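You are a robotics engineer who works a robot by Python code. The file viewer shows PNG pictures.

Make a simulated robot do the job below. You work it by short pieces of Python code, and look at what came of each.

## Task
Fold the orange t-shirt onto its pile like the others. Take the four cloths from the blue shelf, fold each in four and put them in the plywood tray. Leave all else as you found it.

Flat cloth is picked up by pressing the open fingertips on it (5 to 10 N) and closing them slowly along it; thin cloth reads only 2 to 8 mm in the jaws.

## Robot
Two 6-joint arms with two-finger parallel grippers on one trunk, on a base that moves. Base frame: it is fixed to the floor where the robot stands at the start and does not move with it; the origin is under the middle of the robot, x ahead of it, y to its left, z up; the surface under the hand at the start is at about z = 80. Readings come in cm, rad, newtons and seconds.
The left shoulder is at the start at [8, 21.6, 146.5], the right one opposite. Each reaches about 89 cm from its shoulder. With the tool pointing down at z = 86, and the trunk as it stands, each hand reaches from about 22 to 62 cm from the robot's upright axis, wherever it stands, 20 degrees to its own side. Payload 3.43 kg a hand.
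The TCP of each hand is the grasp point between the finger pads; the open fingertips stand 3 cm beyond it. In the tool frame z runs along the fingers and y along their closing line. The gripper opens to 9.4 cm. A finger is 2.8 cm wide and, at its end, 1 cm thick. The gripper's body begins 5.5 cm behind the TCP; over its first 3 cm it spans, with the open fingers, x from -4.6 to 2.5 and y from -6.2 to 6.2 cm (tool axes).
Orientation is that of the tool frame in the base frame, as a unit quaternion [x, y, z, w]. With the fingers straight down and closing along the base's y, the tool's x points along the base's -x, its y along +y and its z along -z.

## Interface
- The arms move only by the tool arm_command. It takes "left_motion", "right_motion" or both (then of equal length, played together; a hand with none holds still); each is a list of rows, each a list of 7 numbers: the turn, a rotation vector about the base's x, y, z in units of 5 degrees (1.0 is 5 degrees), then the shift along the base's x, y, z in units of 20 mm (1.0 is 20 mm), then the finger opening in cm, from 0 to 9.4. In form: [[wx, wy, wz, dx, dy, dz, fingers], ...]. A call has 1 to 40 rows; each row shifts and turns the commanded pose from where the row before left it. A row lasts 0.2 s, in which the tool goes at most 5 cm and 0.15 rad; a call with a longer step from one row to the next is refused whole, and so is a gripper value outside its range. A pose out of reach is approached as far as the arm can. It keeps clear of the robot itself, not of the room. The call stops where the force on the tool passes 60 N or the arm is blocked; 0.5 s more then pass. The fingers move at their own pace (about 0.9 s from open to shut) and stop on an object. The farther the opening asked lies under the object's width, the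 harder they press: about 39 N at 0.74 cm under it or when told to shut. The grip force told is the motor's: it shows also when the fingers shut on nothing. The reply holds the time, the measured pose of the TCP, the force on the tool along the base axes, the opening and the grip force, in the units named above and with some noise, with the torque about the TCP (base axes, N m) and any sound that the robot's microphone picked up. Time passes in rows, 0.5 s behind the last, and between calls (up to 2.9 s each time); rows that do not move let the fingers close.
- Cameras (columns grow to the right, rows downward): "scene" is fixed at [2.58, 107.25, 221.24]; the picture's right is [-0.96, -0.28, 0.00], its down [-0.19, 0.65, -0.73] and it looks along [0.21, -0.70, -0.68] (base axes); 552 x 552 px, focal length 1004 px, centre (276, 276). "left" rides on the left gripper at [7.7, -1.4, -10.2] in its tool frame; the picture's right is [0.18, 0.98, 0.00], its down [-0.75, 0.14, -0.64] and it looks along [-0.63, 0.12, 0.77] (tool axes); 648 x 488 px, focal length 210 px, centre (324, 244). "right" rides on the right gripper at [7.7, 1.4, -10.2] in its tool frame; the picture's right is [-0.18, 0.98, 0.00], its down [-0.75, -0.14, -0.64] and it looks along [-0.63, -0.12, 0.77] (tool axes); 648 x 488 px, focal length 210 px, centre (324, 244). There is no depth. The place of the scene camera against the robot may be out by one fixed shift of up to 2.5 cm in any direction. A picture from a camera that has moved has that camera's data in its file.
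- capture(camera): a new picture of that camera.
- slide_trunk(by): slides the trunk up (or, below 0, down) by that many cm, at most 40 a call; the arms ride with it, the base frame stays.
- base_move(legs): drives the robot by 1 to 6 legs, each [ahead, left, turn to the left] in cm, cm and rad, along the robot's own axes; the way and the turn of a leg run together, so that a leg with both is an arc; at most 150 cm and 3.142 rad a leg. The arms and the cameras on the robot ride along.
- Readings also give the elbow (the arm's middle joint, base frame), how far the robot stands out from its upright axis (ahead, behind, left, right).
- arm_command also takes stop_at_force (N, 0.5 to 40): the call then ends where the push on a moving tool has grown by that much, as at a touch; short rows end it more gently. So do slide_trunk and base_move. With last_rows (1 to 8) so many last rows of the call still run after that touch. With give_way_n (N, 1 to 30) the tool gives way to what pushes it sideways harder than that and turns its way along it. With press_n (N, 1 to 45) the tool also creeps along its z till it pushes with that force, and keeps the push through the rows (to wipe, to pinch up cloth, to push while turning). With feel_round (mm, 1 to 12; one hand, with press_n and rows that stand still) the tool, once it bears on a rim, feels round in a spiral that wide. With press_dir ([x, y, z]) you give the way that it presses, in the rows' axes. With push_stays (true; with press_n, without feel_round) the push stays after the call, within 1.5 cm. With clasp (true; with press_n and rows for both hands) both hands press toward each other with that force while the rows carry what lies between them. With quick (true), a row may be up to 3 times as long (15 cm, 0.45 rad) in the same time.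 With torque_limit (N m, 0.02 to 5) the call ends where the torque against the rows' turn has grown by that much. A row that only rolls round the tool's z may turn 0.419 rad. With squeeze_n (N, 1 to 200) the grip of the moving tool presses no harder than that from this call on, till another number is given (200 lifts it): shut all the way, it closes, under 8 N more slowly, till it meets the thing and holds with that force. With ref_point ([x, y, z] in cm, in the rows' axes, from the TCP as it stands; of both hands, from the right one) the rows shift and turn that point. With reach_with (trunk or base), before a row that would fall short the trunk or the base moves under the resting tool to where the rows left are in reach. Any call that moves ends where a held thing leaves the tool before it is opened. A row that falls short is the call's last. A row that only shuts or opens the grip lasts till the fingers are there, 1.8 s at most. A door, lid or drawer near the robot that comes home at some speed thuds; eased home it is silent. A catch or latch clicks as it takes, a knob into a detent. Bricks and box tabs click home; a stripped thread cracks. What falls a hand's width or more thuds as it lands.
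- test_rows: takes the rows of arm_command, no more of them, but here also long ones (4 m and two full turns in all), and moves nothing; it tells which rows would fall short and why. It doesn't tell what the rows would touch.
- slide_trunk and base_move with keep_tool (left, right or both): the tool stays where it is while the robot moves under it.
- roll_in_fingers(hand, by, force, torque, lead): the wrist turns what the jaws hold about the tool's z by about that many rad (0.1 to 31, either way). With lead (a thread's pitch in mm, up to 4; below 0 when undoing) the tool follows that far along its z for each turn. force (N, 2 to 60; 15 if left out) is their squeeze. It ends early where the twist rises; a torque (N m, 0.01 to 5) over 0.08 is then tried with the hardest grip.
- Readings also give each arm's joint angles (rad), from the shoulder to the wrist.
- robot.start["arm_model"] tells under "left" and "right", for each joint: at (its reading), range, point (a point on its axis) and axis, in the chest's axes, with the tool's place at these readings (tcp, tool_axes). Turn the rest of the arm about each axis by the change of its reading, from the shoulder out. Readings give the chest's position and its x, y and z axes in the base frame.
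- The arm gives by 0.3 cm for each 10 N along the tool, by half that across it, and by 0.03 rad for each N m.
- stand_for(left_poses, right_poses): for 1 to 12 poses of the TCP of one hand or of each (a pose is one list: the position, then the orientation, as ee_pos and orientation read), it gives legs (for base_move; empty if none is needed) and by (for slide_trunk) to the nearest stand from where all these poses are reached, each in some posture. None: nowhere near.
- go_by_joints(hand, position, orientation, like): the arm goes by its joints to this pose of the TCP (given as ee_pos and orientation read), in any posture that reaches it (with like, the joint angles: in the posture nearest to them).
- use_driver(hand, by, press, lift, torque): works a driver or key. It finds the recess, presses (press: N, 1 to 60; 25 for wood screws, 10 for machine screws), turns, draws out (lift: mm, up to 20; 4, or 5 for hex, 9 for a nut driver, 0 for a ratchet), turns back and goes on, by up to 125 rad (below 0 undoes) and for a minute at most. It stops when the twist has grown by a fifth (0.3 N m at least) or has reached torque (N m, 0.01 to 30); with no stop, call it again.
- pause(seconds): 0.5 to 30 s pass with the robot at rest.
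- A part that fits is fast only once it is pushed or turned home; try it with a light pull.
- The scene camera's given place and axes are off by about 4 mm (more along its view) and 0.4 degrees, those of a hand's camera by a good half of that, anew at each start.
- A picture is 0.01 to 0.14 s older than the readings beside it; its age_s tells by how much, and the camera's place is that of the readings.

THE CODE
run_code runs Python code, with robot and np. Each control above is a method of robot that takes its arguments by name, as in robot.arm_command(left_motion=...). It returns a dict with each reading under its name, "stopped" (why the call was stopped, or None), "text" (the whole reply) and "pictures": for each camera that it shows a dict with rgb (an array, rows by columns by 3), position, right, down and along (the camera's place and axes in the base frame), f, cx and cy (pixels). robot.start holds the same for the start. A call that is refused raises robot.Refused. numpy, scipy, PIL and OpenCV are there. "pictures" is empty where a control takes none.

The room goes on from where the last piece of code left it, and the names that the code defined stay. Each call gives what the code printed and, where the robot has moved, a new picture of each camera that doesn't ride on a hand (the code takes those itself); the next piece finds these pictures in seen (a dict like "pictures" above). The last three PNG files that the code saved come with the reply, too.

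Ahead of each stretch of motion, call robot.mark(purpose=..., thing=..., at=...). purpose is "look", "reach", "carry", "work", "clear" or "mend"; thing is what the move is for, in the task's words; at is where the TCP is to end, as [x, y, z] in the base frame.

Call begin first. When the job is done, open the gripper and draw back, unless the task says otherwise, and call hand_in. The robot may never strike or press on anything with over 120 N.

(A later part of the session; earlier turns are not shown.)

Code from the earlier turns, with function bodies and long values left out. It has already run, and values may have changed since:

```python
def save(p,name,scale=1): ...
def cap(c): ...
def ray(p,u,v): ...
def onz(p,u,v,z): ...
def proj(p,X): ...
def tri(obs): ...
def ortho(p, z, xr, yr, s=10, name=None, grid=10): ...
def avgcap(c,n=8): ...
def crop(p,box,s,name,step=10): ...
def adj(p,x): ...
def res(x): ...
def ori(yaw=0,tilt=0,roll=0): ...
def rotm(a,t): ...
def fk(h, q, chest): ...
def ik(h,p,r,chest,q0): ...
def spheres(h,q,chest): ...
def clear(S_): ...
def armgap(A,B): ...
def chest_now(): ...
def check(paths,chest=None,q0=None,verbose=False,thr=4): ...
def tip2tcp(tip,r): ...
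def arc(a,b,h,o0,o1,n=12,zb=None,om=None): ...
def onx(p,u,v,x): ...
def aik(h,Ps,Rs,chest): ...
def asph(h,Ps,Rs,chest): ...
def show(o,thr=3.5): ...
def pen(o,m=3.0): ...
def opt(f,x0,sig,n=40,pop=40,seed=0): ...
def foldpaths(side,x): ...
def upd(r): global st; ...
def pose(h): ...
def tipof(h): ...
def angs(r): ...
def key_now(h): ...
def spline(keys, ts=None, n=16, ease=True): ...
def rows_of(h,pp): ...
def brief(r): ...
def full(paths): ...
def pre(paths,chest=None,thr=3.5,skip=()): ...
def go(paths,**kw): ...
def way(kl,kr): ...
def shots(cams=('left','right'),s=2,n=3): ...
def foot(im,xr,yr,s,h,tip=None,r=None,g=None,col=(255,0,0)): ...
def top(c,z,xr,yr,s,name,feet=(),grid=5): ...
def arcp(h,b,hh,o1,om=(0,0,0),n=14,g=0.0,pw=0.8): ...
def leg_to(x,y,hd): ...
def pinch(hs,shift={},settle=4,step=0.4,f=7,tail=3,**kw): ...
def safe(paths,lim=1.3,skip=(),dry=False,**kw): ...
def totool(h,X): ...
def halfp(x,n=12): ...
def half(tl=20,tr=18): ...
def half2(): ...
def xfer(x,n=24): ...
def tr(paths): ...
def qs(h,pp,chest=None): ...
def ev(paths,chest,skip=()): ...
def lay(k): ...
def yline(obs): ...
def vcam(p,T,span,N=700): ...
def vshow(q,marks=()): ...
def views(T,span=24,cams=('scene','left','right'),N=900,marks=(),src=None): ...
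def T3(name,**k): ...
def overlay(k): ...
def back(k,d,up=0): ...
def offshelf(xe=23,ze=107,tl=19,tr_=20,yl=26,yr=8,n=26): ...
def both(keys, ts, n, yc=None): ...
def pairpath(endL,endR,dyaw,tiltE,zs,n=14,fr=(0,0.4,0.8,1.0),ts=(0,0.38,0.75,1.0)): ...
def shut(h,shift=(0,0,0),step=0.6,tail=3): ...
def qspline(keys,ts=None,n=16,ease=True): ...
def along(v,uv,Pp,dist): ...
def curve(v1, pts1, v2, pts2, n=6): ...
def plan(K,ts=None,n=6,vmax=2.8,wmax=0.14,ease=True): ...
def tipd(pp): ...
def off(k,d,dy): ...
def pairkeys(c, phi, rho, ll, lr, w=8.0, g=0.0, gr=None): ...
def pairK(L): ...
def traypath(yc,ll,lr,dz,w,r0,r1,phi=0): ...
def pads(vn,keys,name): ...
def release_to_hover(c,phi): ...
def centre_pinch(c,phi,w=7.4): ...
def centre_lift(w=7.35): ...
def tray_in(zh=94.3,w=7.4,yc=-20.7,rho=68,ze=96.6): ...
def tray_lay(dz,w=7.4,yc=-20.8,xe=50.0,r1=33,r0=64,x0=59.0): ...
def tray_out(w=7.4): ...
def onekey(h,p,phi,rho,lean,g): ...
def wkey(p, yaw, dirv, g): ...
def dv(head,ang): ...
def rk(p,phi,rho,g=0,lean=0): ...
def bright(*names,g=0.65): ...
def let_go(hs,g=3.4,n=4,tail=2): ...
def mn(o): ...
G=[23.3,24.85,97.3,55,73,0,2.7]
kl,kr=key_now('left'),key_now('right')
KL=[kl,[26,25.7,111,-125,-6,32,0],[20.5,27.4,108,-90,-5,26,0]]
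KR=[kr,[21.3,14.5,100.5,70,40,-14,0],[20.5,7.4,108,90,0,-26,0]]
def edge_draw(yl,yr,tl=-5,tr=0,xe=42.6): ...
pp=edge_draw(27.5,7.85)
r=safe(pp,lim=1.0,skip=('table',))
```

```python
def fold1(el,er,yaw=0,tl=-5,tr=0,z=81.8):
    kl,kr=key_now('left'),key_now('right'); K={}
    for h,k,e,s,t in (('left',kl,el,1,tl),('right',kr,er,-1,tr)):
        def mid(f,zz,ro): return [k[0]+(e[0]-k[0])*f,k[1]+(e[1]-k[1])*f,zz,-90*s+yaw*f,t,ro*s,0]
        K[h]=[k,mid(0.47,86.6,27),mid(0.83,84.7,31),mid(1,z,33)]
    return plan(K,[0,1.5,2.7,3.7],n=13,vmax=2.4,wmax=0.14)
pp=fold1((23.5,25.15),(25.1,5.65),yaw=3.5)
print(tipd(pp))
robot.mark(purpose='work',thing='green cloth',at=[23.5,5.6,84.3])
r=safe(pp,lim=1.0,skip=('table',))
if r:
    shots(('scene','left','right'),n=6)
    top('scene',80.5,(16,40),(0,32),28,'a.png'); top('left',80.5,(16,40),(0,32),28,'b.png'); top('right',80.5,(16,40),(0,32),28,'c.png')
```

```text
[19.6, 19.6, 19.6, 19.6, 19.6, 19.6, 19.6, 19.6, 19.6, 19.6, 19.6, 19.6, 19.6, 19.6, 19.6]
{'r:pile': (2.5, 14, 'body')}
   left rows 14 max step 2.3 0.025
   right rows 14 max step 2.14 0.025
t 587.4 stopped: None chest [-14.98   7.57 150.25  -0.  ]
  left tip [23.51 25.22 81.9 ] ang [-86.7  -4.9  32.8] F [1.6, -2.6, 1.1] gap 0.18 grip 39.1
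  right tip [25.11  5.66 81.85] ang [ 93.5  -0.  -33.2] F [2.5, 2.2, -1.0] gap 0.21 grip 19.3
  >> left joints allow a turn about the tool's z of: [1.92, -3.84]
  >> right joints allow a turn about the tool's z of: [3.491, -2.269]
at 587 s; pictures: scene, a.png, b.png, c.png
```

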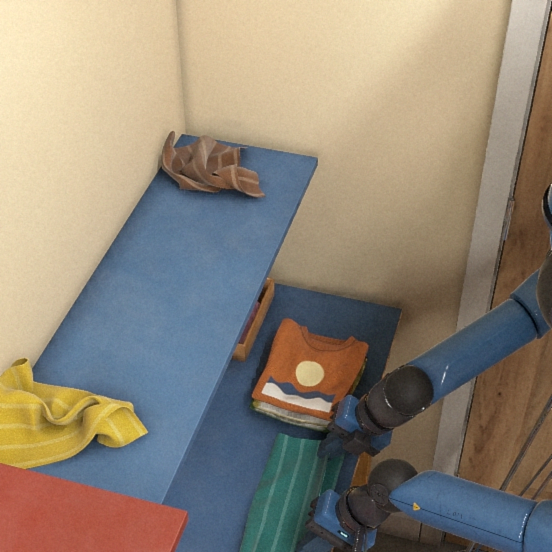

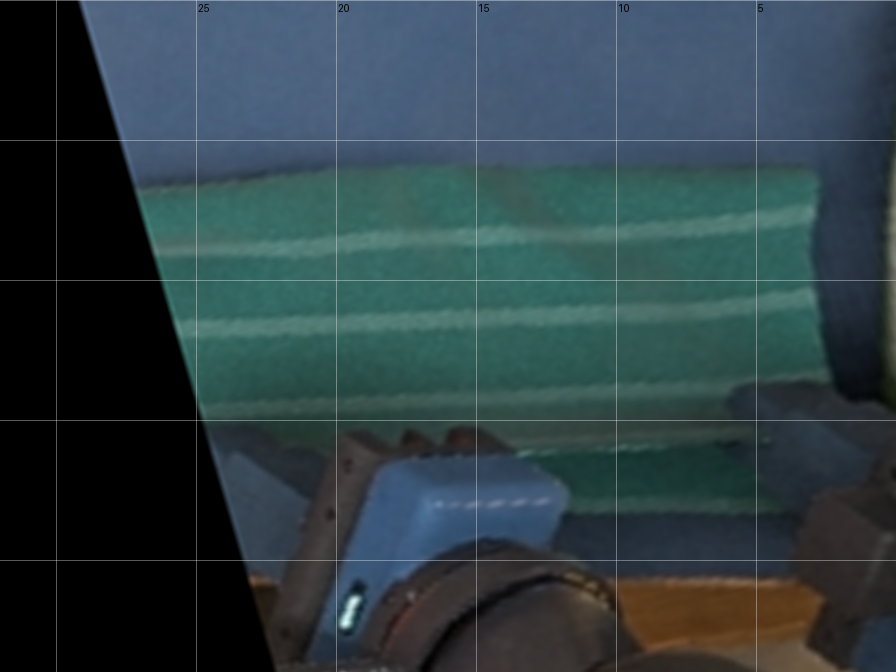

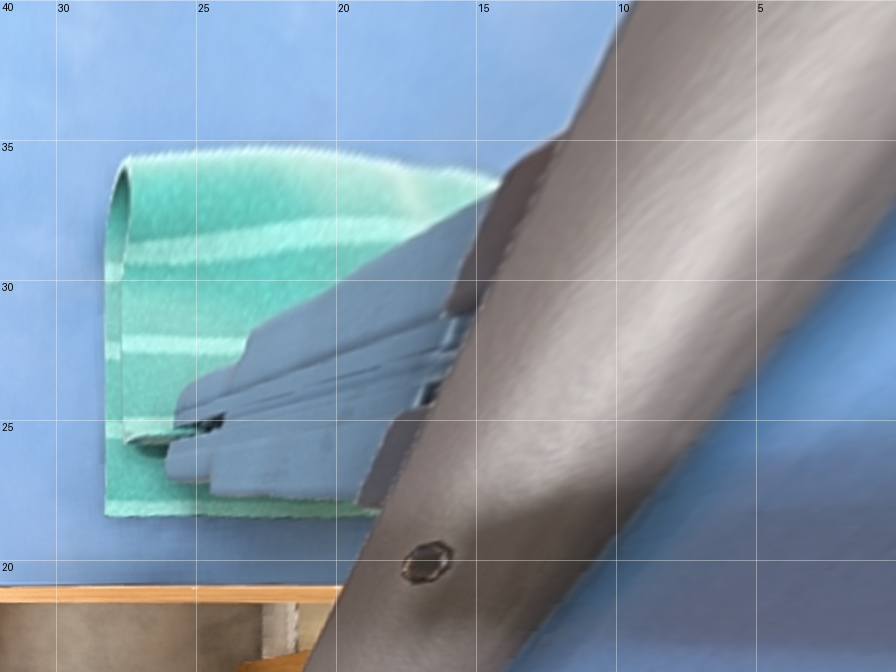

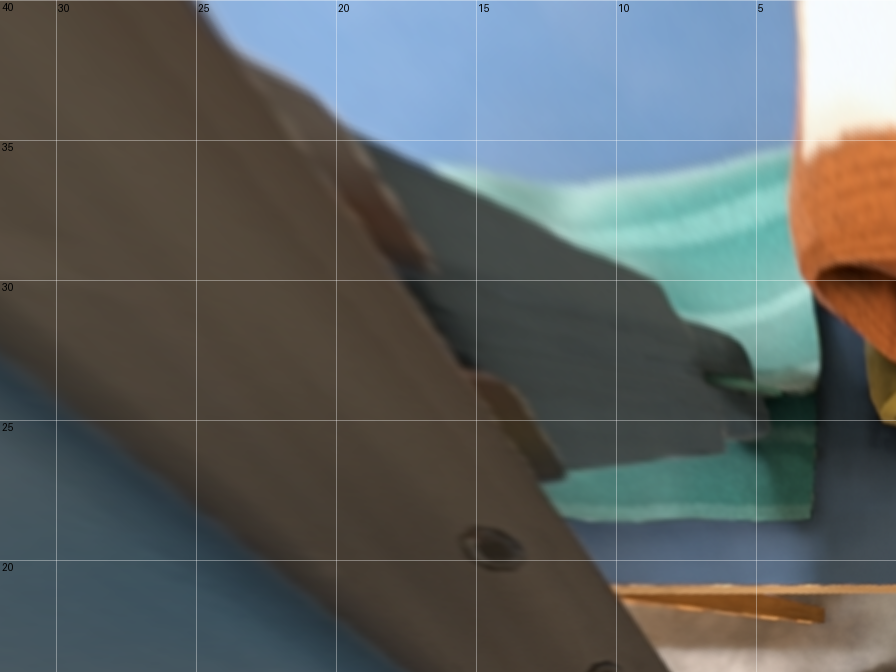

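```python
kl,kr=key_now('left'),key_now('right')
pp=plan({'left':[kl,[23.6,25.55,81.8,-90,-5,33,0]],'right':[kr,[24.0,6.0,81.8,90,0,-33,0]]},None,n=3)
robot.mark(purpose='work',thing='green cloth',at=[22.4,6.0,84.3])
r=safe(pp,lim=1.0,skip=('table',))
if r:
    shots(('scene','left','right'),n=6)
    top('scene',80.5,(16,40),(0,32),28,'a.png'); top('left',80.5,(16,40),(0,32),28,'b.png'); top('right',80.5,(16,40),(0,32),28,'c.png')
```

```text
{'r:pile': (2.6, 0, 'body'), 'r:in:joint': (3.3, 3, 'j1')}
   left rows 3 max step 0.19 0.025
   right rows 3 max step 0.51 0.026
t 588.4 stopped: None chest [-15.     7.56 150.25  -0.  ]
  left tip [23.51 25.56 81.74] ang [-89.5  -5.   33. ] F [0.0, -3.9, -0.1] gap 0.18 grip 39.4
  right tip [23.92  5.97 81.74] ang [ 90.1  -0.1 -33.3] F [1.6, 2.2, -3.3] gap 0.21 grip 19.9
  >> left joints allow a turn about the tool's z of: [1.92, -4.014]
  >> right joints allow a turn about the tool's z of: [3.491, -2.443]
at 588 s; pictures: scene, a.png, b.png, c.png
```

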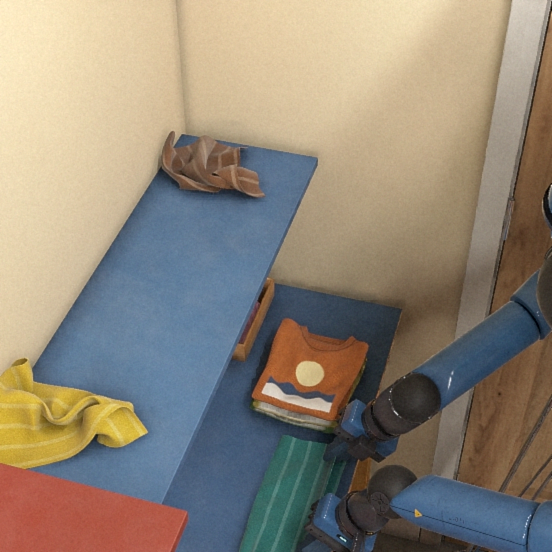

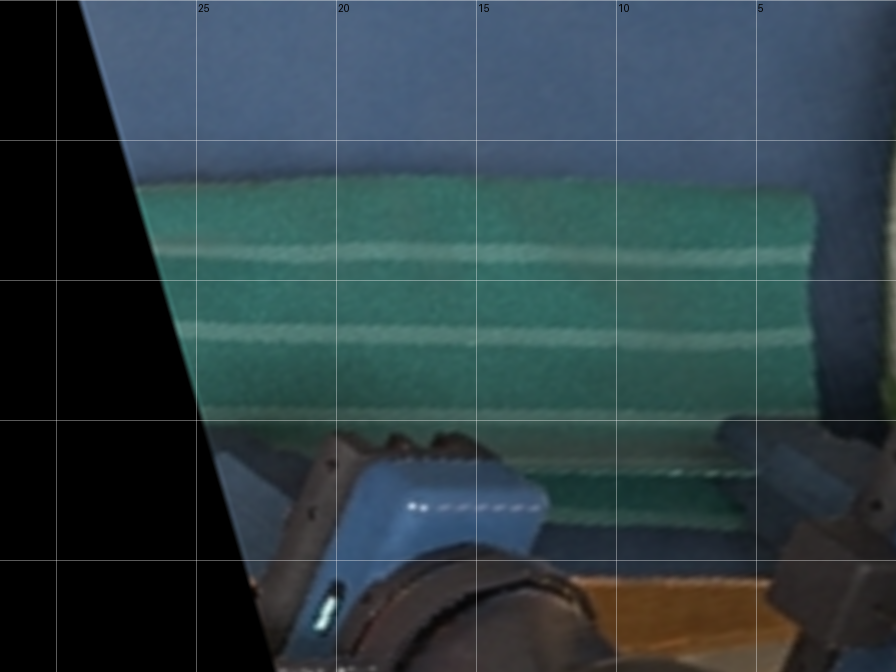

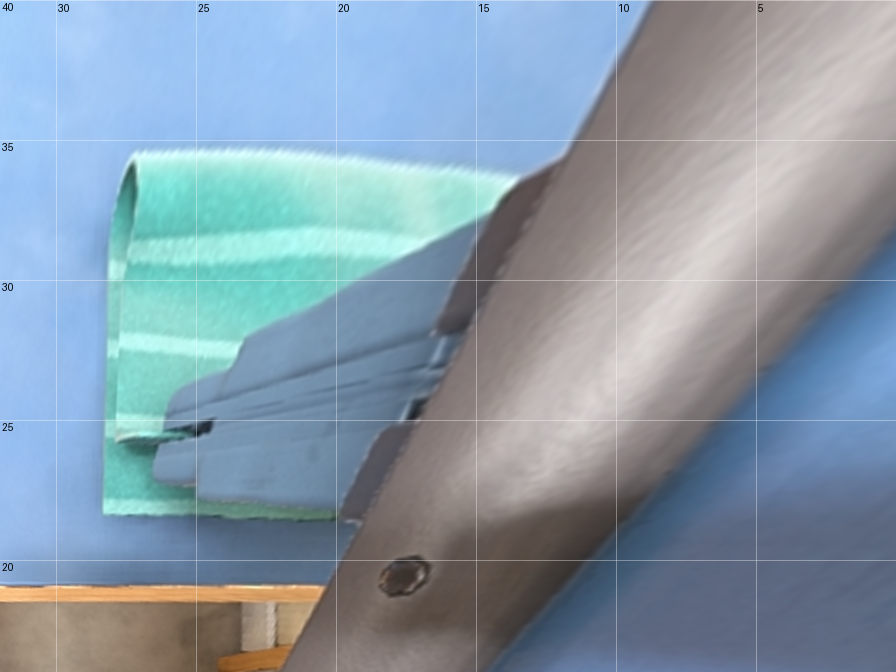

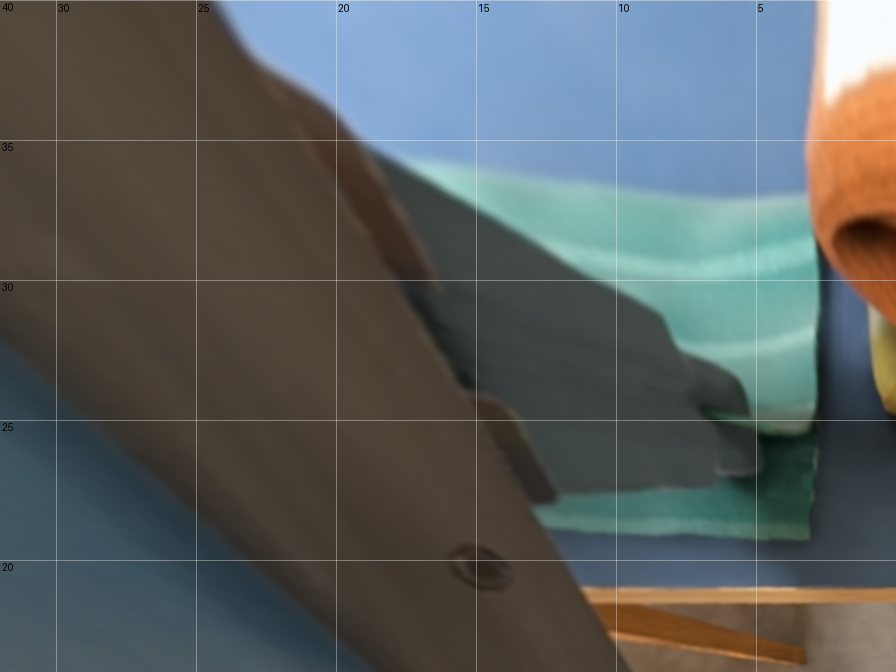

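```python
pp=release_to_hover((27.5,15.7),88)
robot.mark(purpose='reach',thing='green cloth',at=[31.2,15,87.5])
r=safe(pp,lim=1.0,skip=('table',))
if r:
    shots(('scene','left','right'),n=6)
    top('scene',80.5,(16,40),(0,32),28,'a.png',feet=('left','right')); top('left',80.5,(16,40),(0,32),28,'b.png'); top('right',80.5,(16,40),(0,32),28,'c.png')
```

```text
{'r:pile': (3.4, 0, 'body'), 'arms': (1.7, 19, 'body/body'), 'r:in:joint': (2.7, 7, 'j1')}
   left rows 24 max step 1.5 0.145
   right rows 24 max step 1.98 0.14
t 594.3 stopped: None chest [-14.99   7.55 150.25  -0.  ]
  left tip [23.85 15.85 84.54] ang [-2.5 30.1  0.6] F [-1.6, 1.9, 2.0] gap 7.56 grip 0.1
  right tip [31.18 15.42 84.43] ang [177.8  -9.3   0.2] F [1.8, -0.1, -1.2] gap 7.47 grip 0.1
  >> left joints allow a turn about the tool's z of: [2.793, -2.269]
  >> right joints allow a turn about the tool's z of: [5.236, -0.524]
at 594 s; pictures: scene, a.png, b.png, c.png
```

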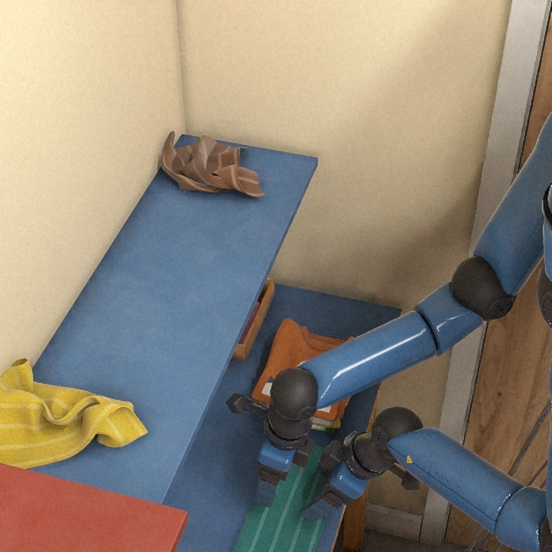

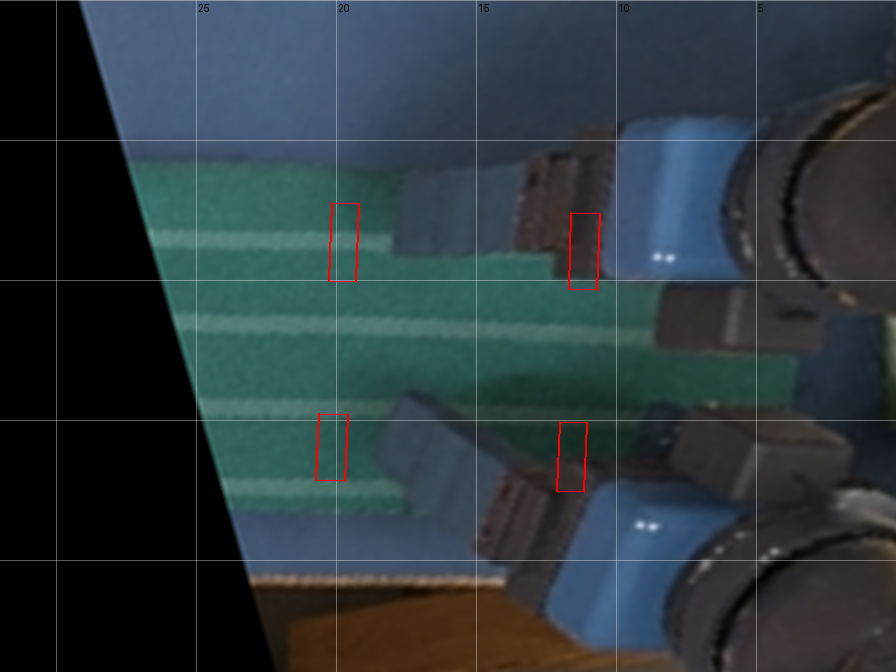

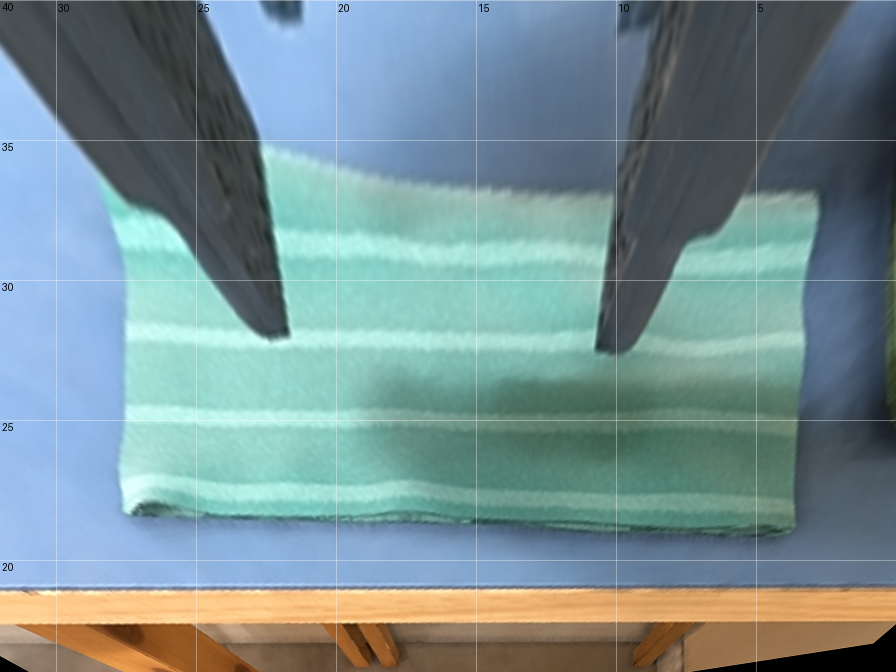

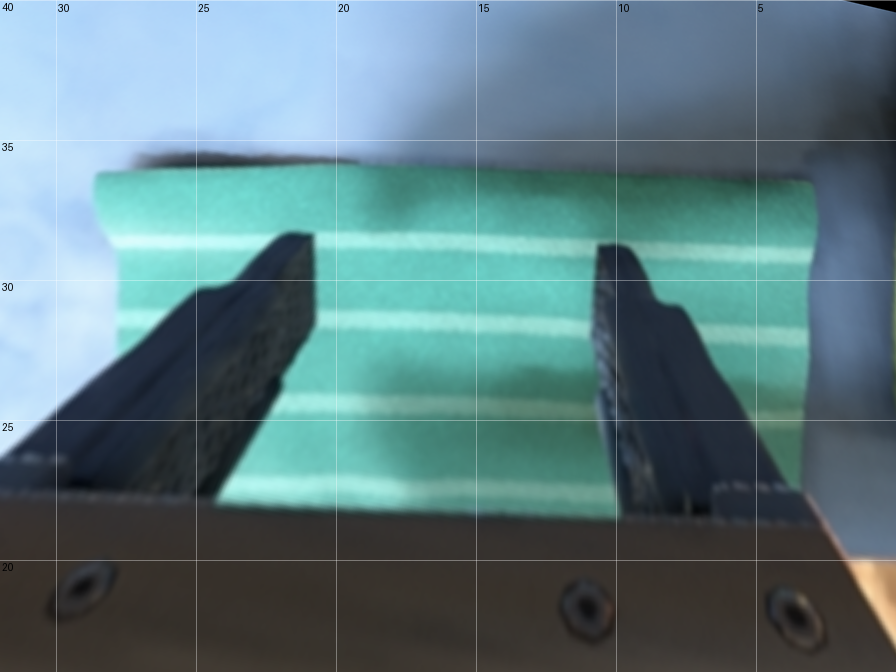

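```python
robot.mark(purpose='work',thing='green cloth',at=[31.9,15.4,83.8])
r=centre_pinch((27.7,15.5),88.5)
shots(('scene','left','right'),n=4)
top('scene',80.5,(16,40),(0,32),28,'a.png')
```

```text
{'r:reach': (3.4, 4, ''), 'arms': (1.8, 4, 'body/body')}
   left rows 4 max step 1.01 0.005
   right rows 4 max step 1.12 0.004
t 595.6 stopped: None chest [-14.98   7.58 150.25  -0.  ]
  left tip [23.93 15.69 81.23] ang [-1.6 29.7 -0.2] F [-0.3, 1.1, 1.8] gap 7.56 grip 0.1
  right tip [31.44 15.44 80.82] ang [ 1.782e+02 -8.600e+00 -1.000e-01] F [2.1, -1.4, -1.2] gap 7.47 grip 0.0
  >> left joints allow a turn about the tool's z of: [2.967, -2.269]
  >> right joints allow a turn about the tool's z of: [5.236, -0.524]
t 601.9 stopped: None chest [-15.18   7.54 150.25  -0.  ]
  left tip [24.03 15.58 80.91] ang [-1.3 30.1 -0.4] F [-0.9, 0.6, 8.6] gap 0.42 grip 27.7
  right tip [31.51 15.58 80.37] ang [178.5  -8.7  -0.2] F [0.4, -0.9, 7.1] gap 0.6 grip 38.3
  >> left joints allow a turn about the tool's z of: [2.793, -2.094]
  >> right joints allow a turn about the tool's z of: [5.236, -0.524]
at 602 s; pictures: scene, left.png, right.png, a.png
```

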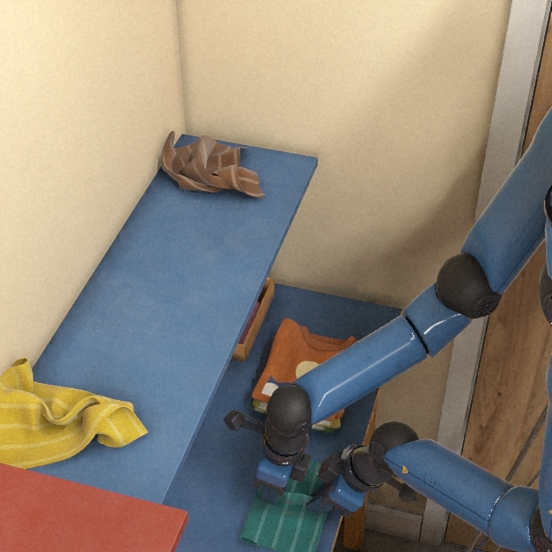

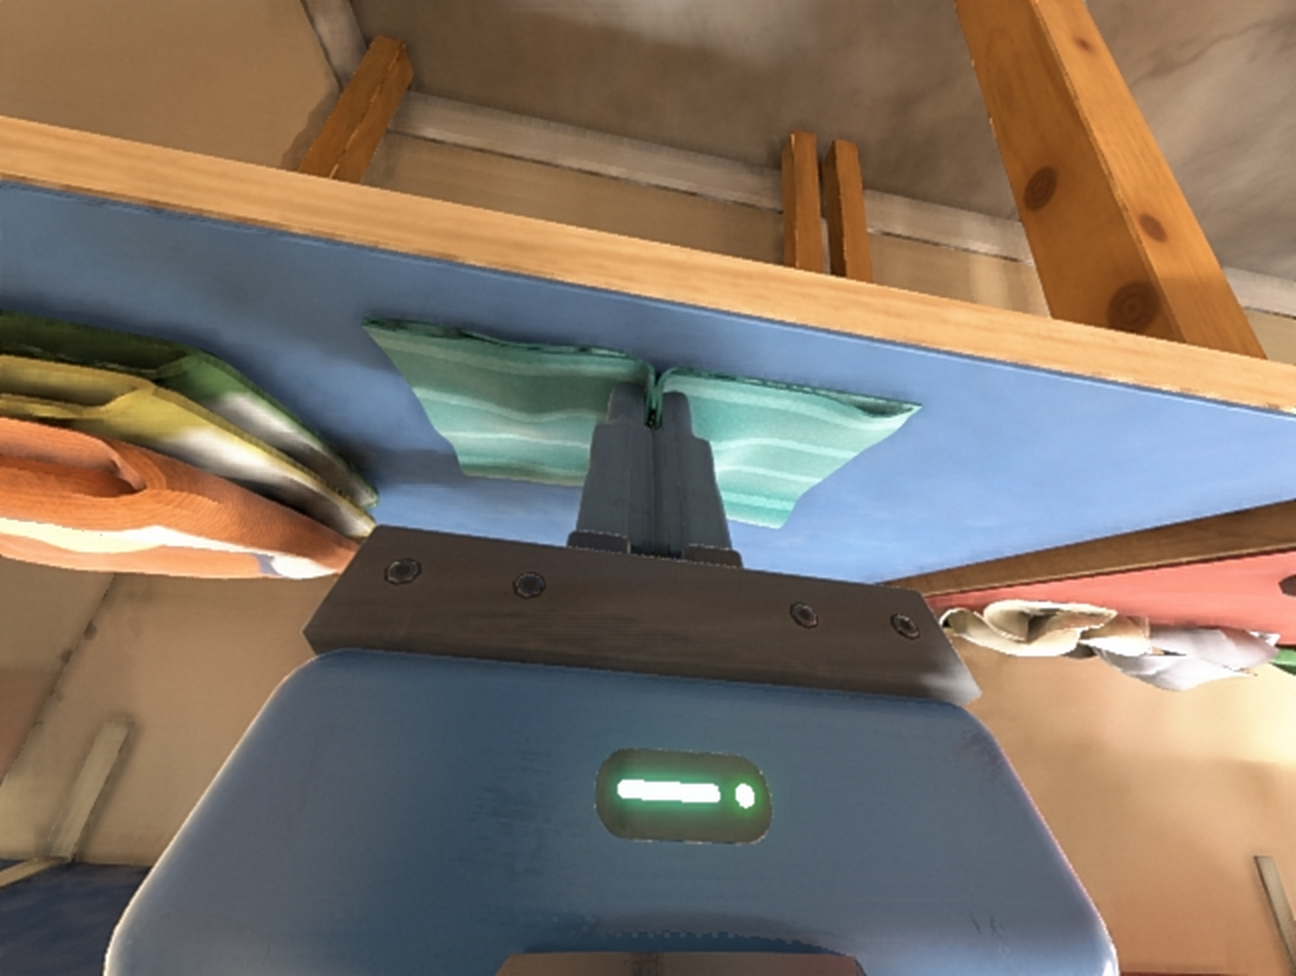

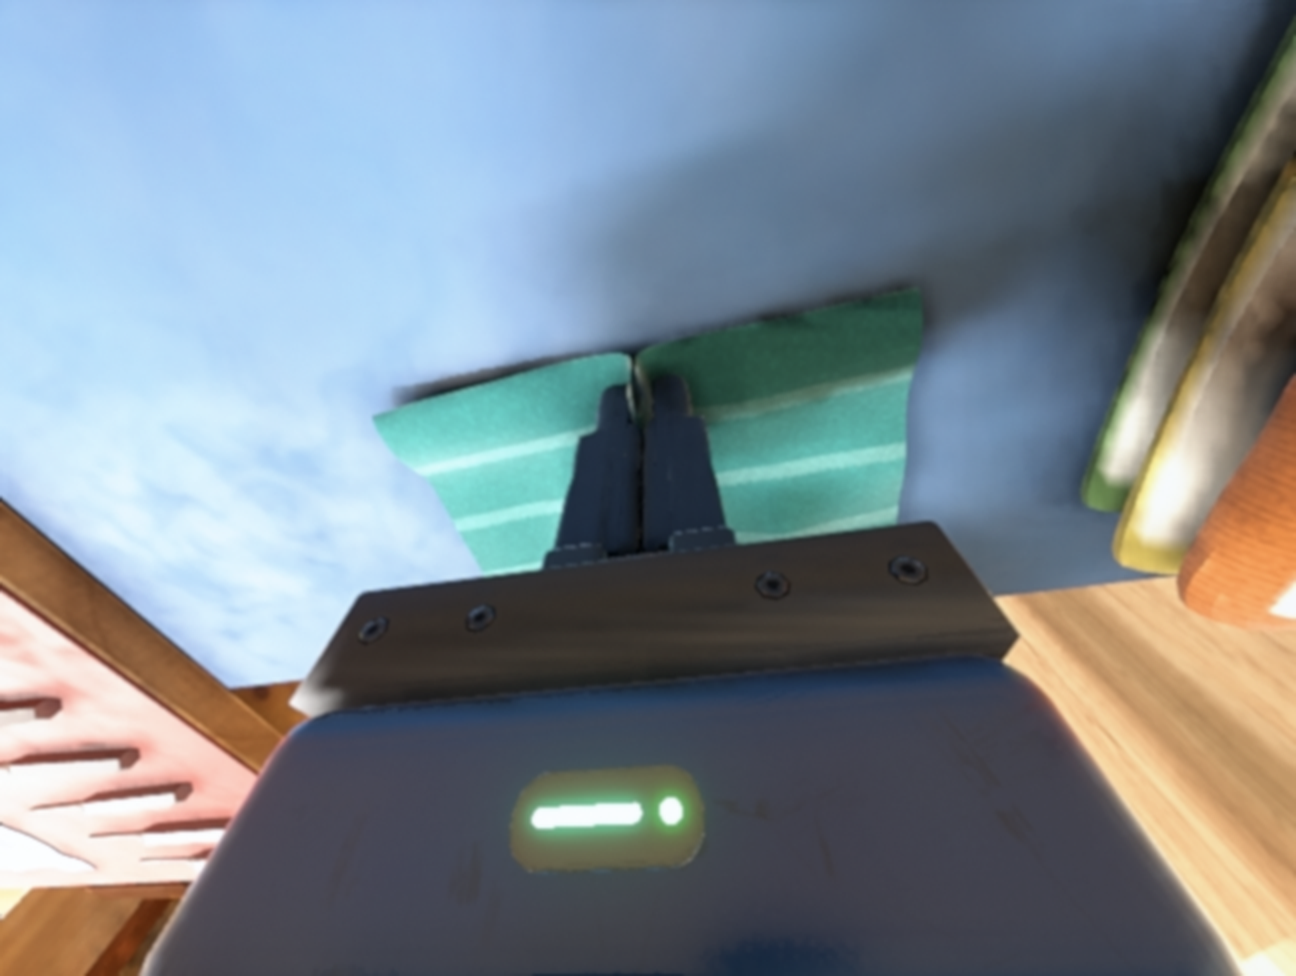

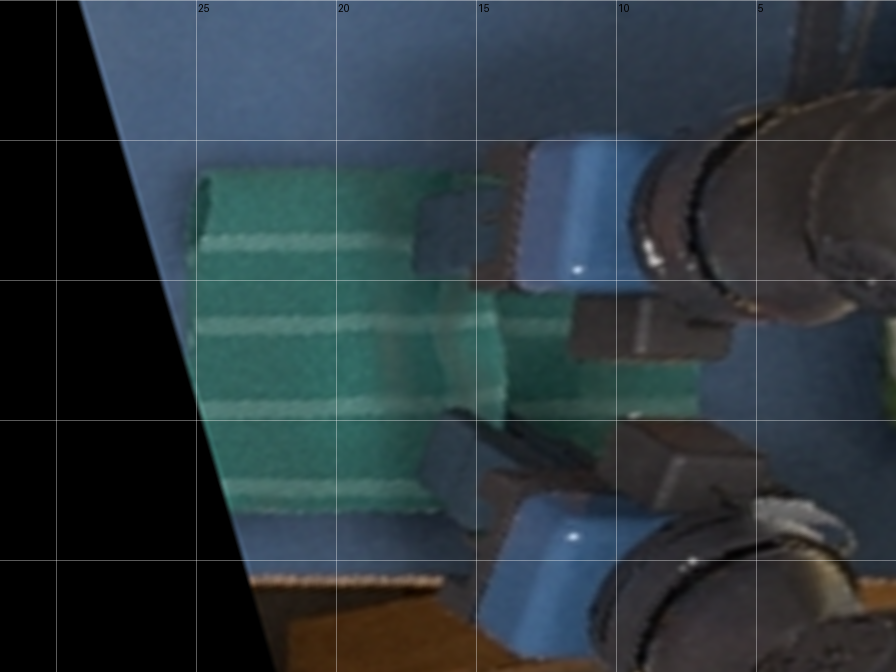

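```python
robot.mark(purpose='carry',thing='green cloth',at=[32,5.8,98.6])
pp=centre_lift(7.45)
r=safe(pp,lim=1.0,skip=('table',))
if r and not r['stopped']:
    r=upd(robot.slide_trunk(by=-20,keep_tool='both')); brief(r)
    shots(('scene','left','right'),n=4); views([35,9,91],24)
```

```text
{'r:reach': (2.9, 0, ''), 'r:shelf': (2.8, 12, 'cam'), 'arms': (1.9, 14, 'body/body')}
   left rows 26 max step 1.24 0.134
   right rows 26 max step 1.32 0.134
t 608.3 stopped: None chest [-14.99   7.55 150.25  -0.  ]
  left tip [33.76 12.69 96.03] ang [-108.6   21.    48.4] F [-1.3, -1.5, 1.2] gap 0.39 grip 26.2
  right tip [34.14  5.02 96.  ] ang [ 86.7  -6.4 -44.3] F [1.7, 1.2, -2.0] gap 0.6 grip 38.8
  >> left joints allow a turn about the tool's z of: [1.222, -2.443]
  >> right joints allow a turn about the tool's z of: [3.665, -2.269]
t 611.8 stopped: None chest [-14.96   7.57 130.32  -0.  ]
  left tip [33.79 12.74 96.11] ang [-108.6   21.    48.4] F [-1.5, -0.9, 1.1] gap 0.39 grip 26.2
  right tip [34.17  5.11 96.12] ang [ 86.7  -6.3 -44.4] F [1.3, 0.0, -1.9] gap 0.6 grip 38.8
at 613 s; pictures: scene, a.png, b.png, c.png
```

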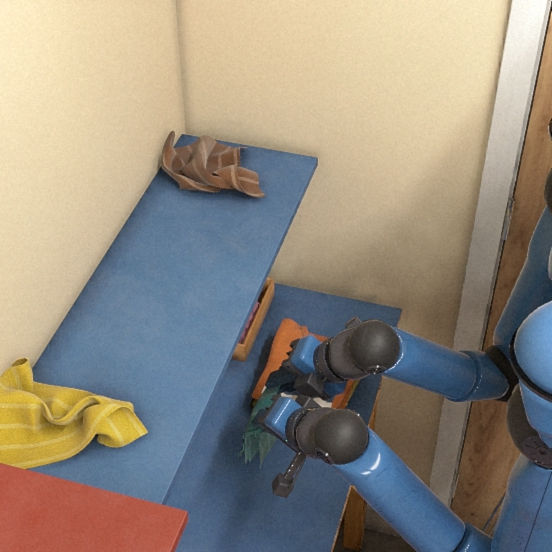

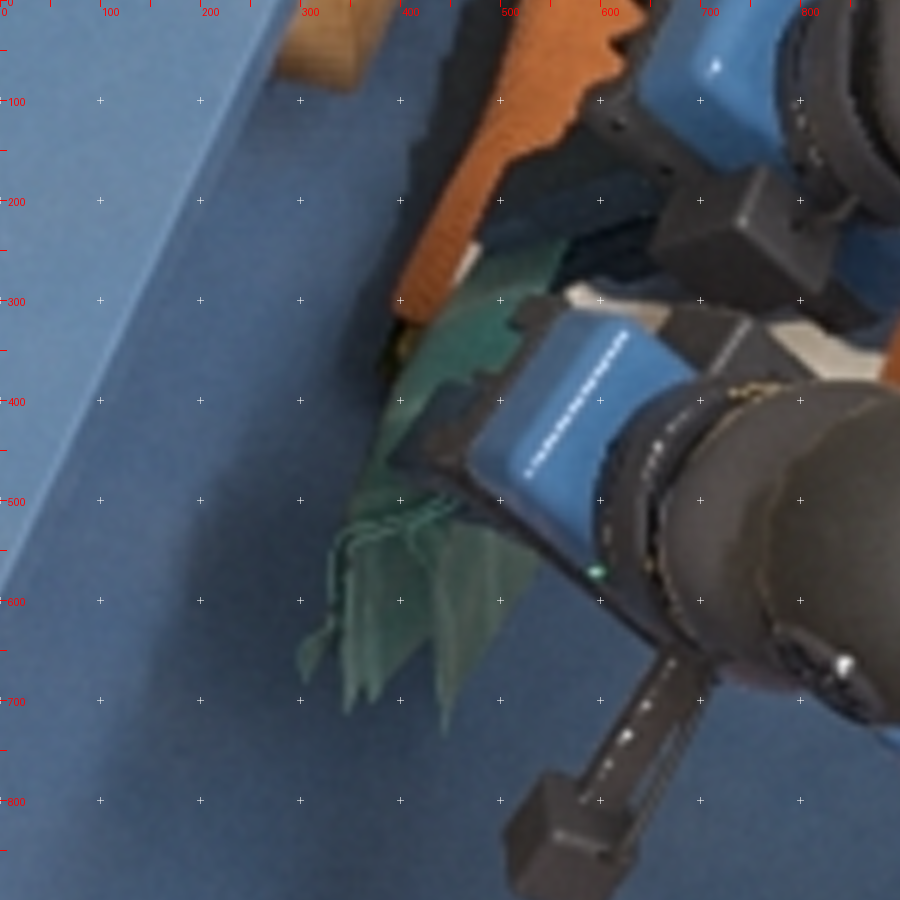

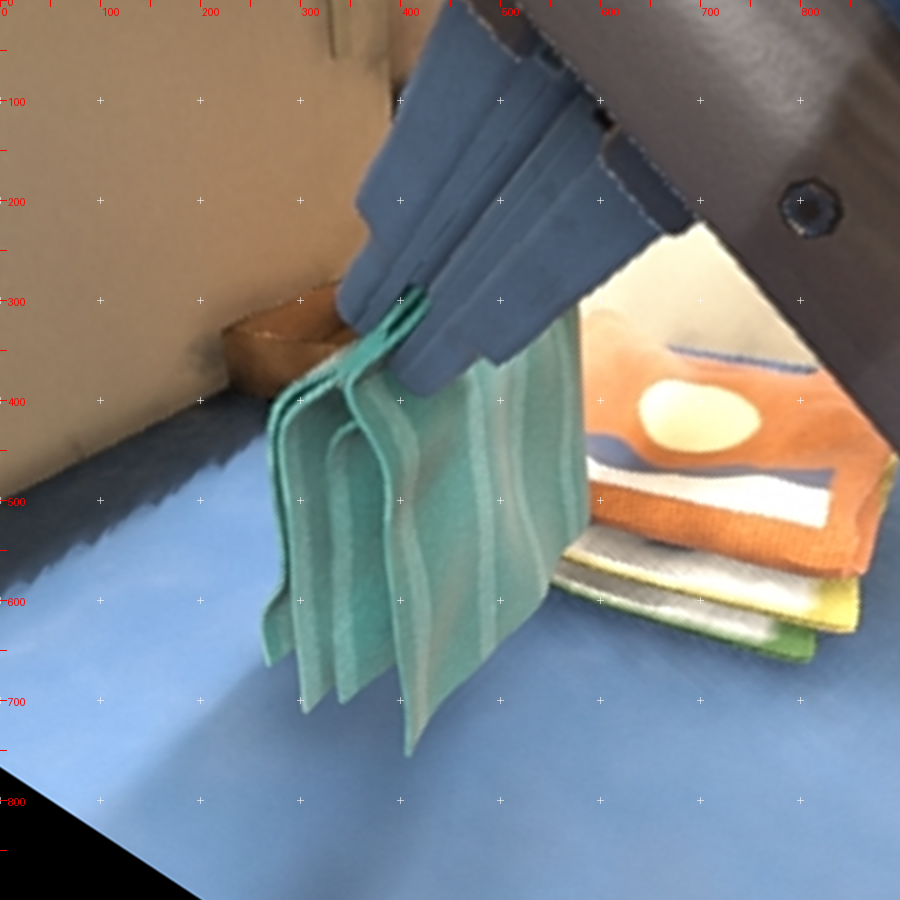

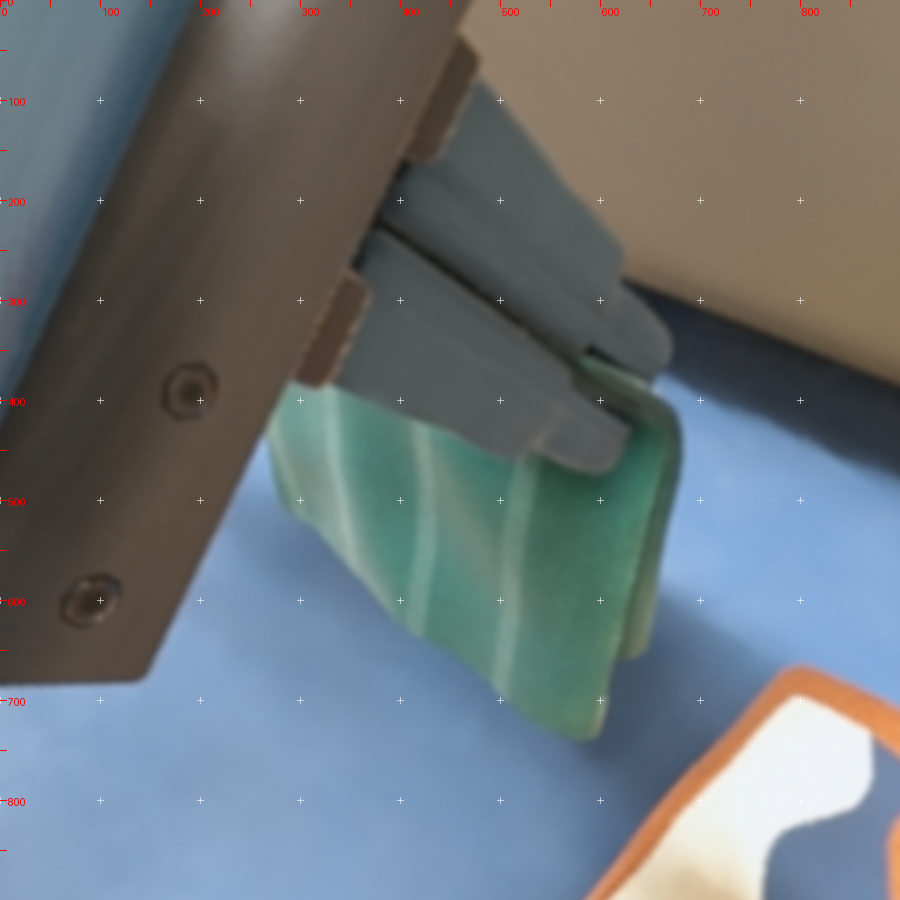

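```python
robot.mark(purpose='carry',thing='green cloth',at=[54.6,-24,95.5])
pp=tray_in(zh=94.6,w=7.5)
r=safe(pp,lim=1.0,skip=('table',))
if r:
    shots(('left','right'),n=6); views([56,-20.7,87],26,('left','right')); bright('a.png','b.png',g=0.7)
    top('left',81.3,(42,64),(-32,-10),36,'c.png'); bright('c.png')
```

```text
{'r:shelf': (3.2, 20, 'ball'), 'r:side': (2.1, 20, 'cam'), 'arms': (2.0, 8, 'body/body')}
   left rows 20 max step 3.11 0.047
   right rows 20 max step 3.12 0.048
t 617.0 stopped: None chest [-14.96   7.55 130.33  -0.  ]
  left tip [ 57.24 -16.96  94.53] ang [-117.7   11.6   69.1] F [-3.7, -1.2, 2.5] gap 0.39 grip 26.3
  right tip [ 57.25 -24.53  94.47] ang [ 81.8  -3.8 -65.9] F [0.3, -0.7, -3.6] gap 0.6 grip 38.8
  >> left joints allow a turn about the tool's z of: [1.745, -2.443]
  >> right joints allow a turn about the tool's z of: [4.538, -1.396]
at 618 s; pictures: scene, a.png, b.png, c.png
```

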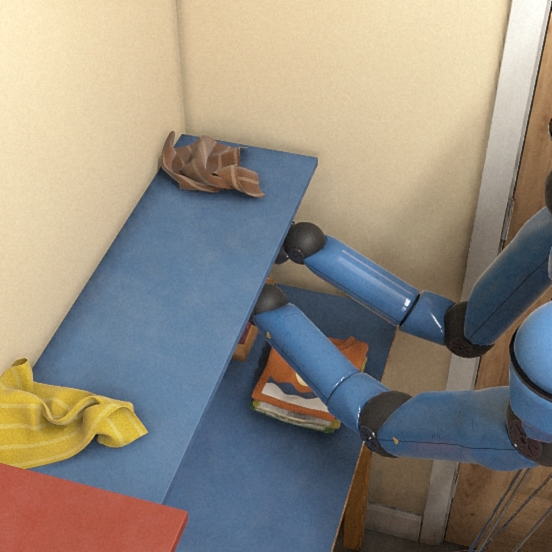

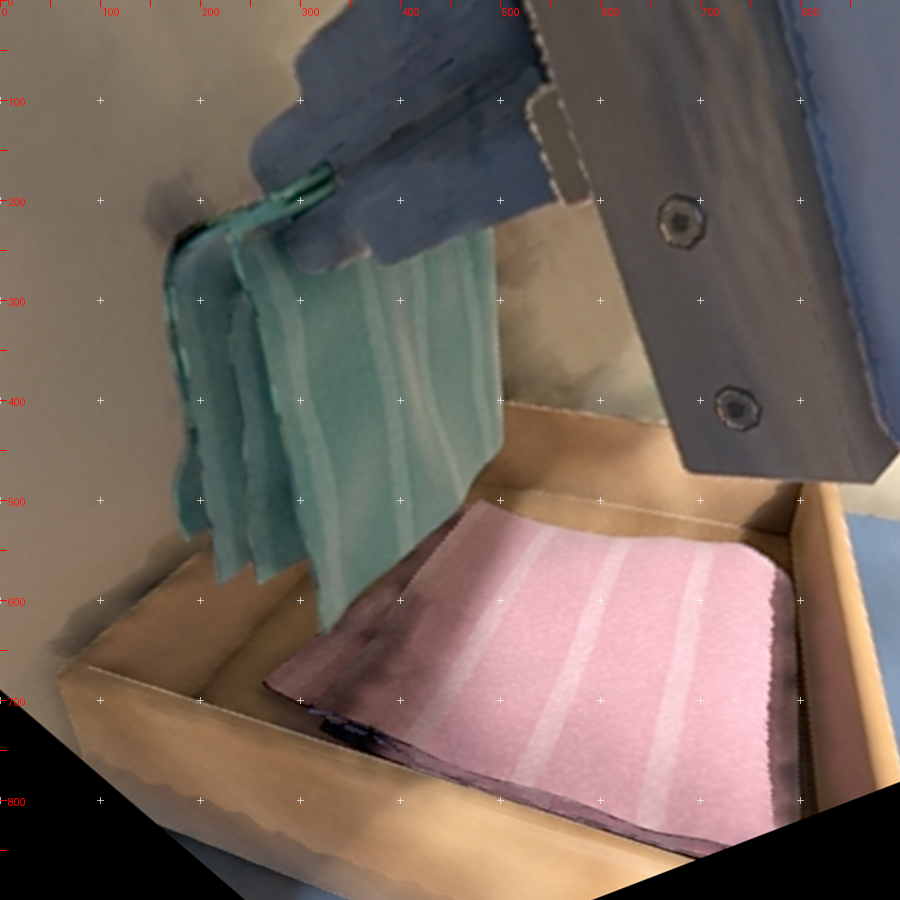

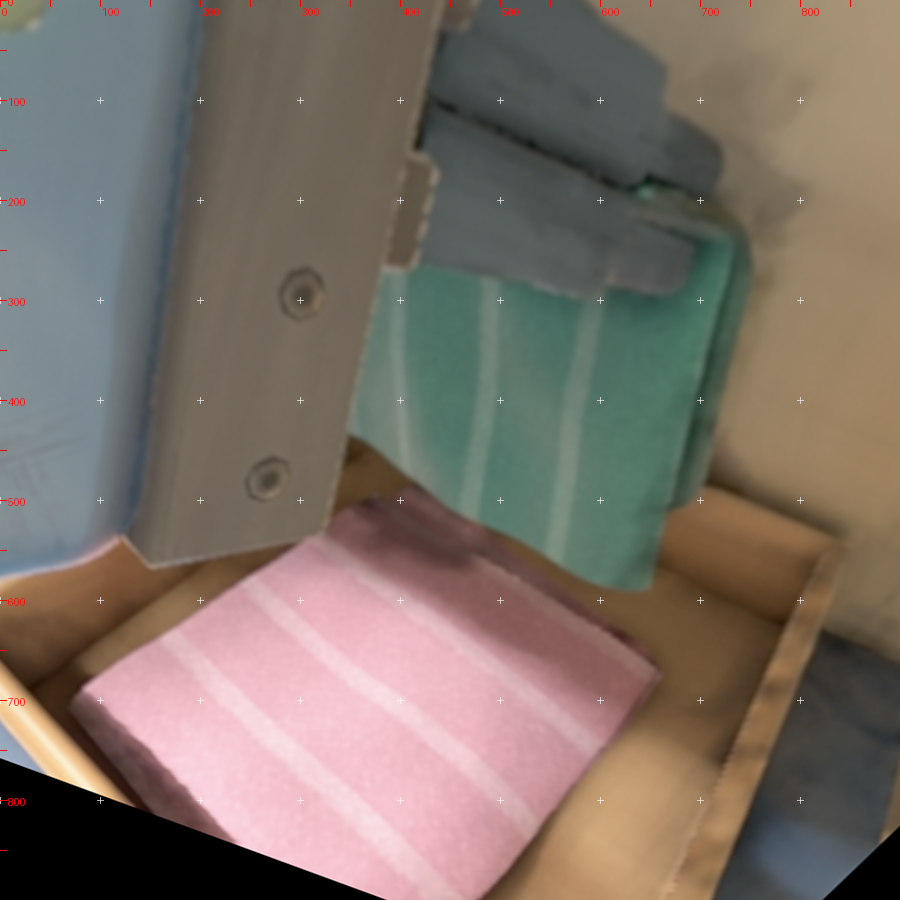

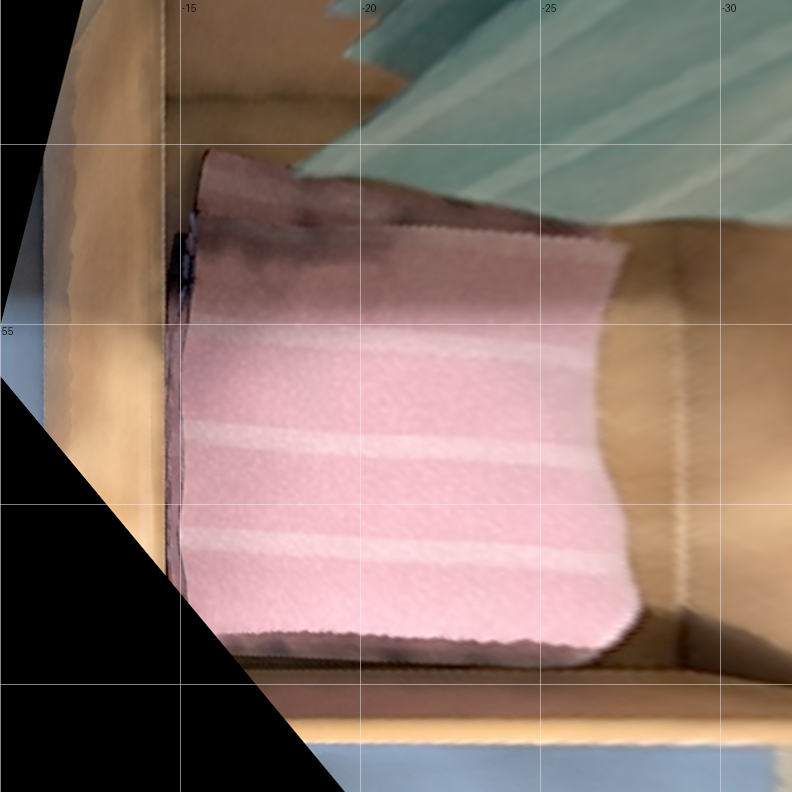

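```python
robot.mark(purpose='carry',thing='green cloth',at=[48.4,-25,86.3])
pp=tray_lay(0.5,w=7.5,yc=-21.0,xe=50.2,r1=33,x0=58.6)
r=safe(pp,lim=1.0,skip=('table',))
if r:
    shots(('left','right'),n=6); views([53,-21,83],22,('left','right')); bright('a.png','b.png',g=0.7)
    top('left',82,(42,64),(-32,-10),36,'c.png'); bright('c.png')
```

```text
{'l:reach': (2.4, 5, ''), 'l:tray': (3.3, 17, 'body'), 'l:pile': (1.9, 17, 'body'), 'r:shelf': (3.2, 0, 'ball'), 'r:side': (1.8, 6, 'cam'), 'r:pile': (3.1, 17, 'body'), 'arms': (2.1, 14, 'body/body')}
   left rows 17 max step 1.24 0.066
   right rows 17 max step 1.24 0.066
t 621.4 stopped: None chest [-14.96   7.54 130.33  -0.  ]
  left tip [ 50.18 -17.3   83.81] ang [-107.5   24.8   36.6] F [-0.1, 0.0, 2.0] gap 0.39 grip 26.1
  right tip [ 50.24 -24.74  83.75] ang [ 84.8  -7.5 -33.4] F [0.6, 0.2, -2.1] gap 0.6 grip 38.6
  >> left joints allow a turn about the tool's z of: [1.745, -2.443]
  >> right joints allow a turn about the tool's z of: [4.538, -1.222]
at 621 s; pictures: scene, a.png, b.png, c.png
```

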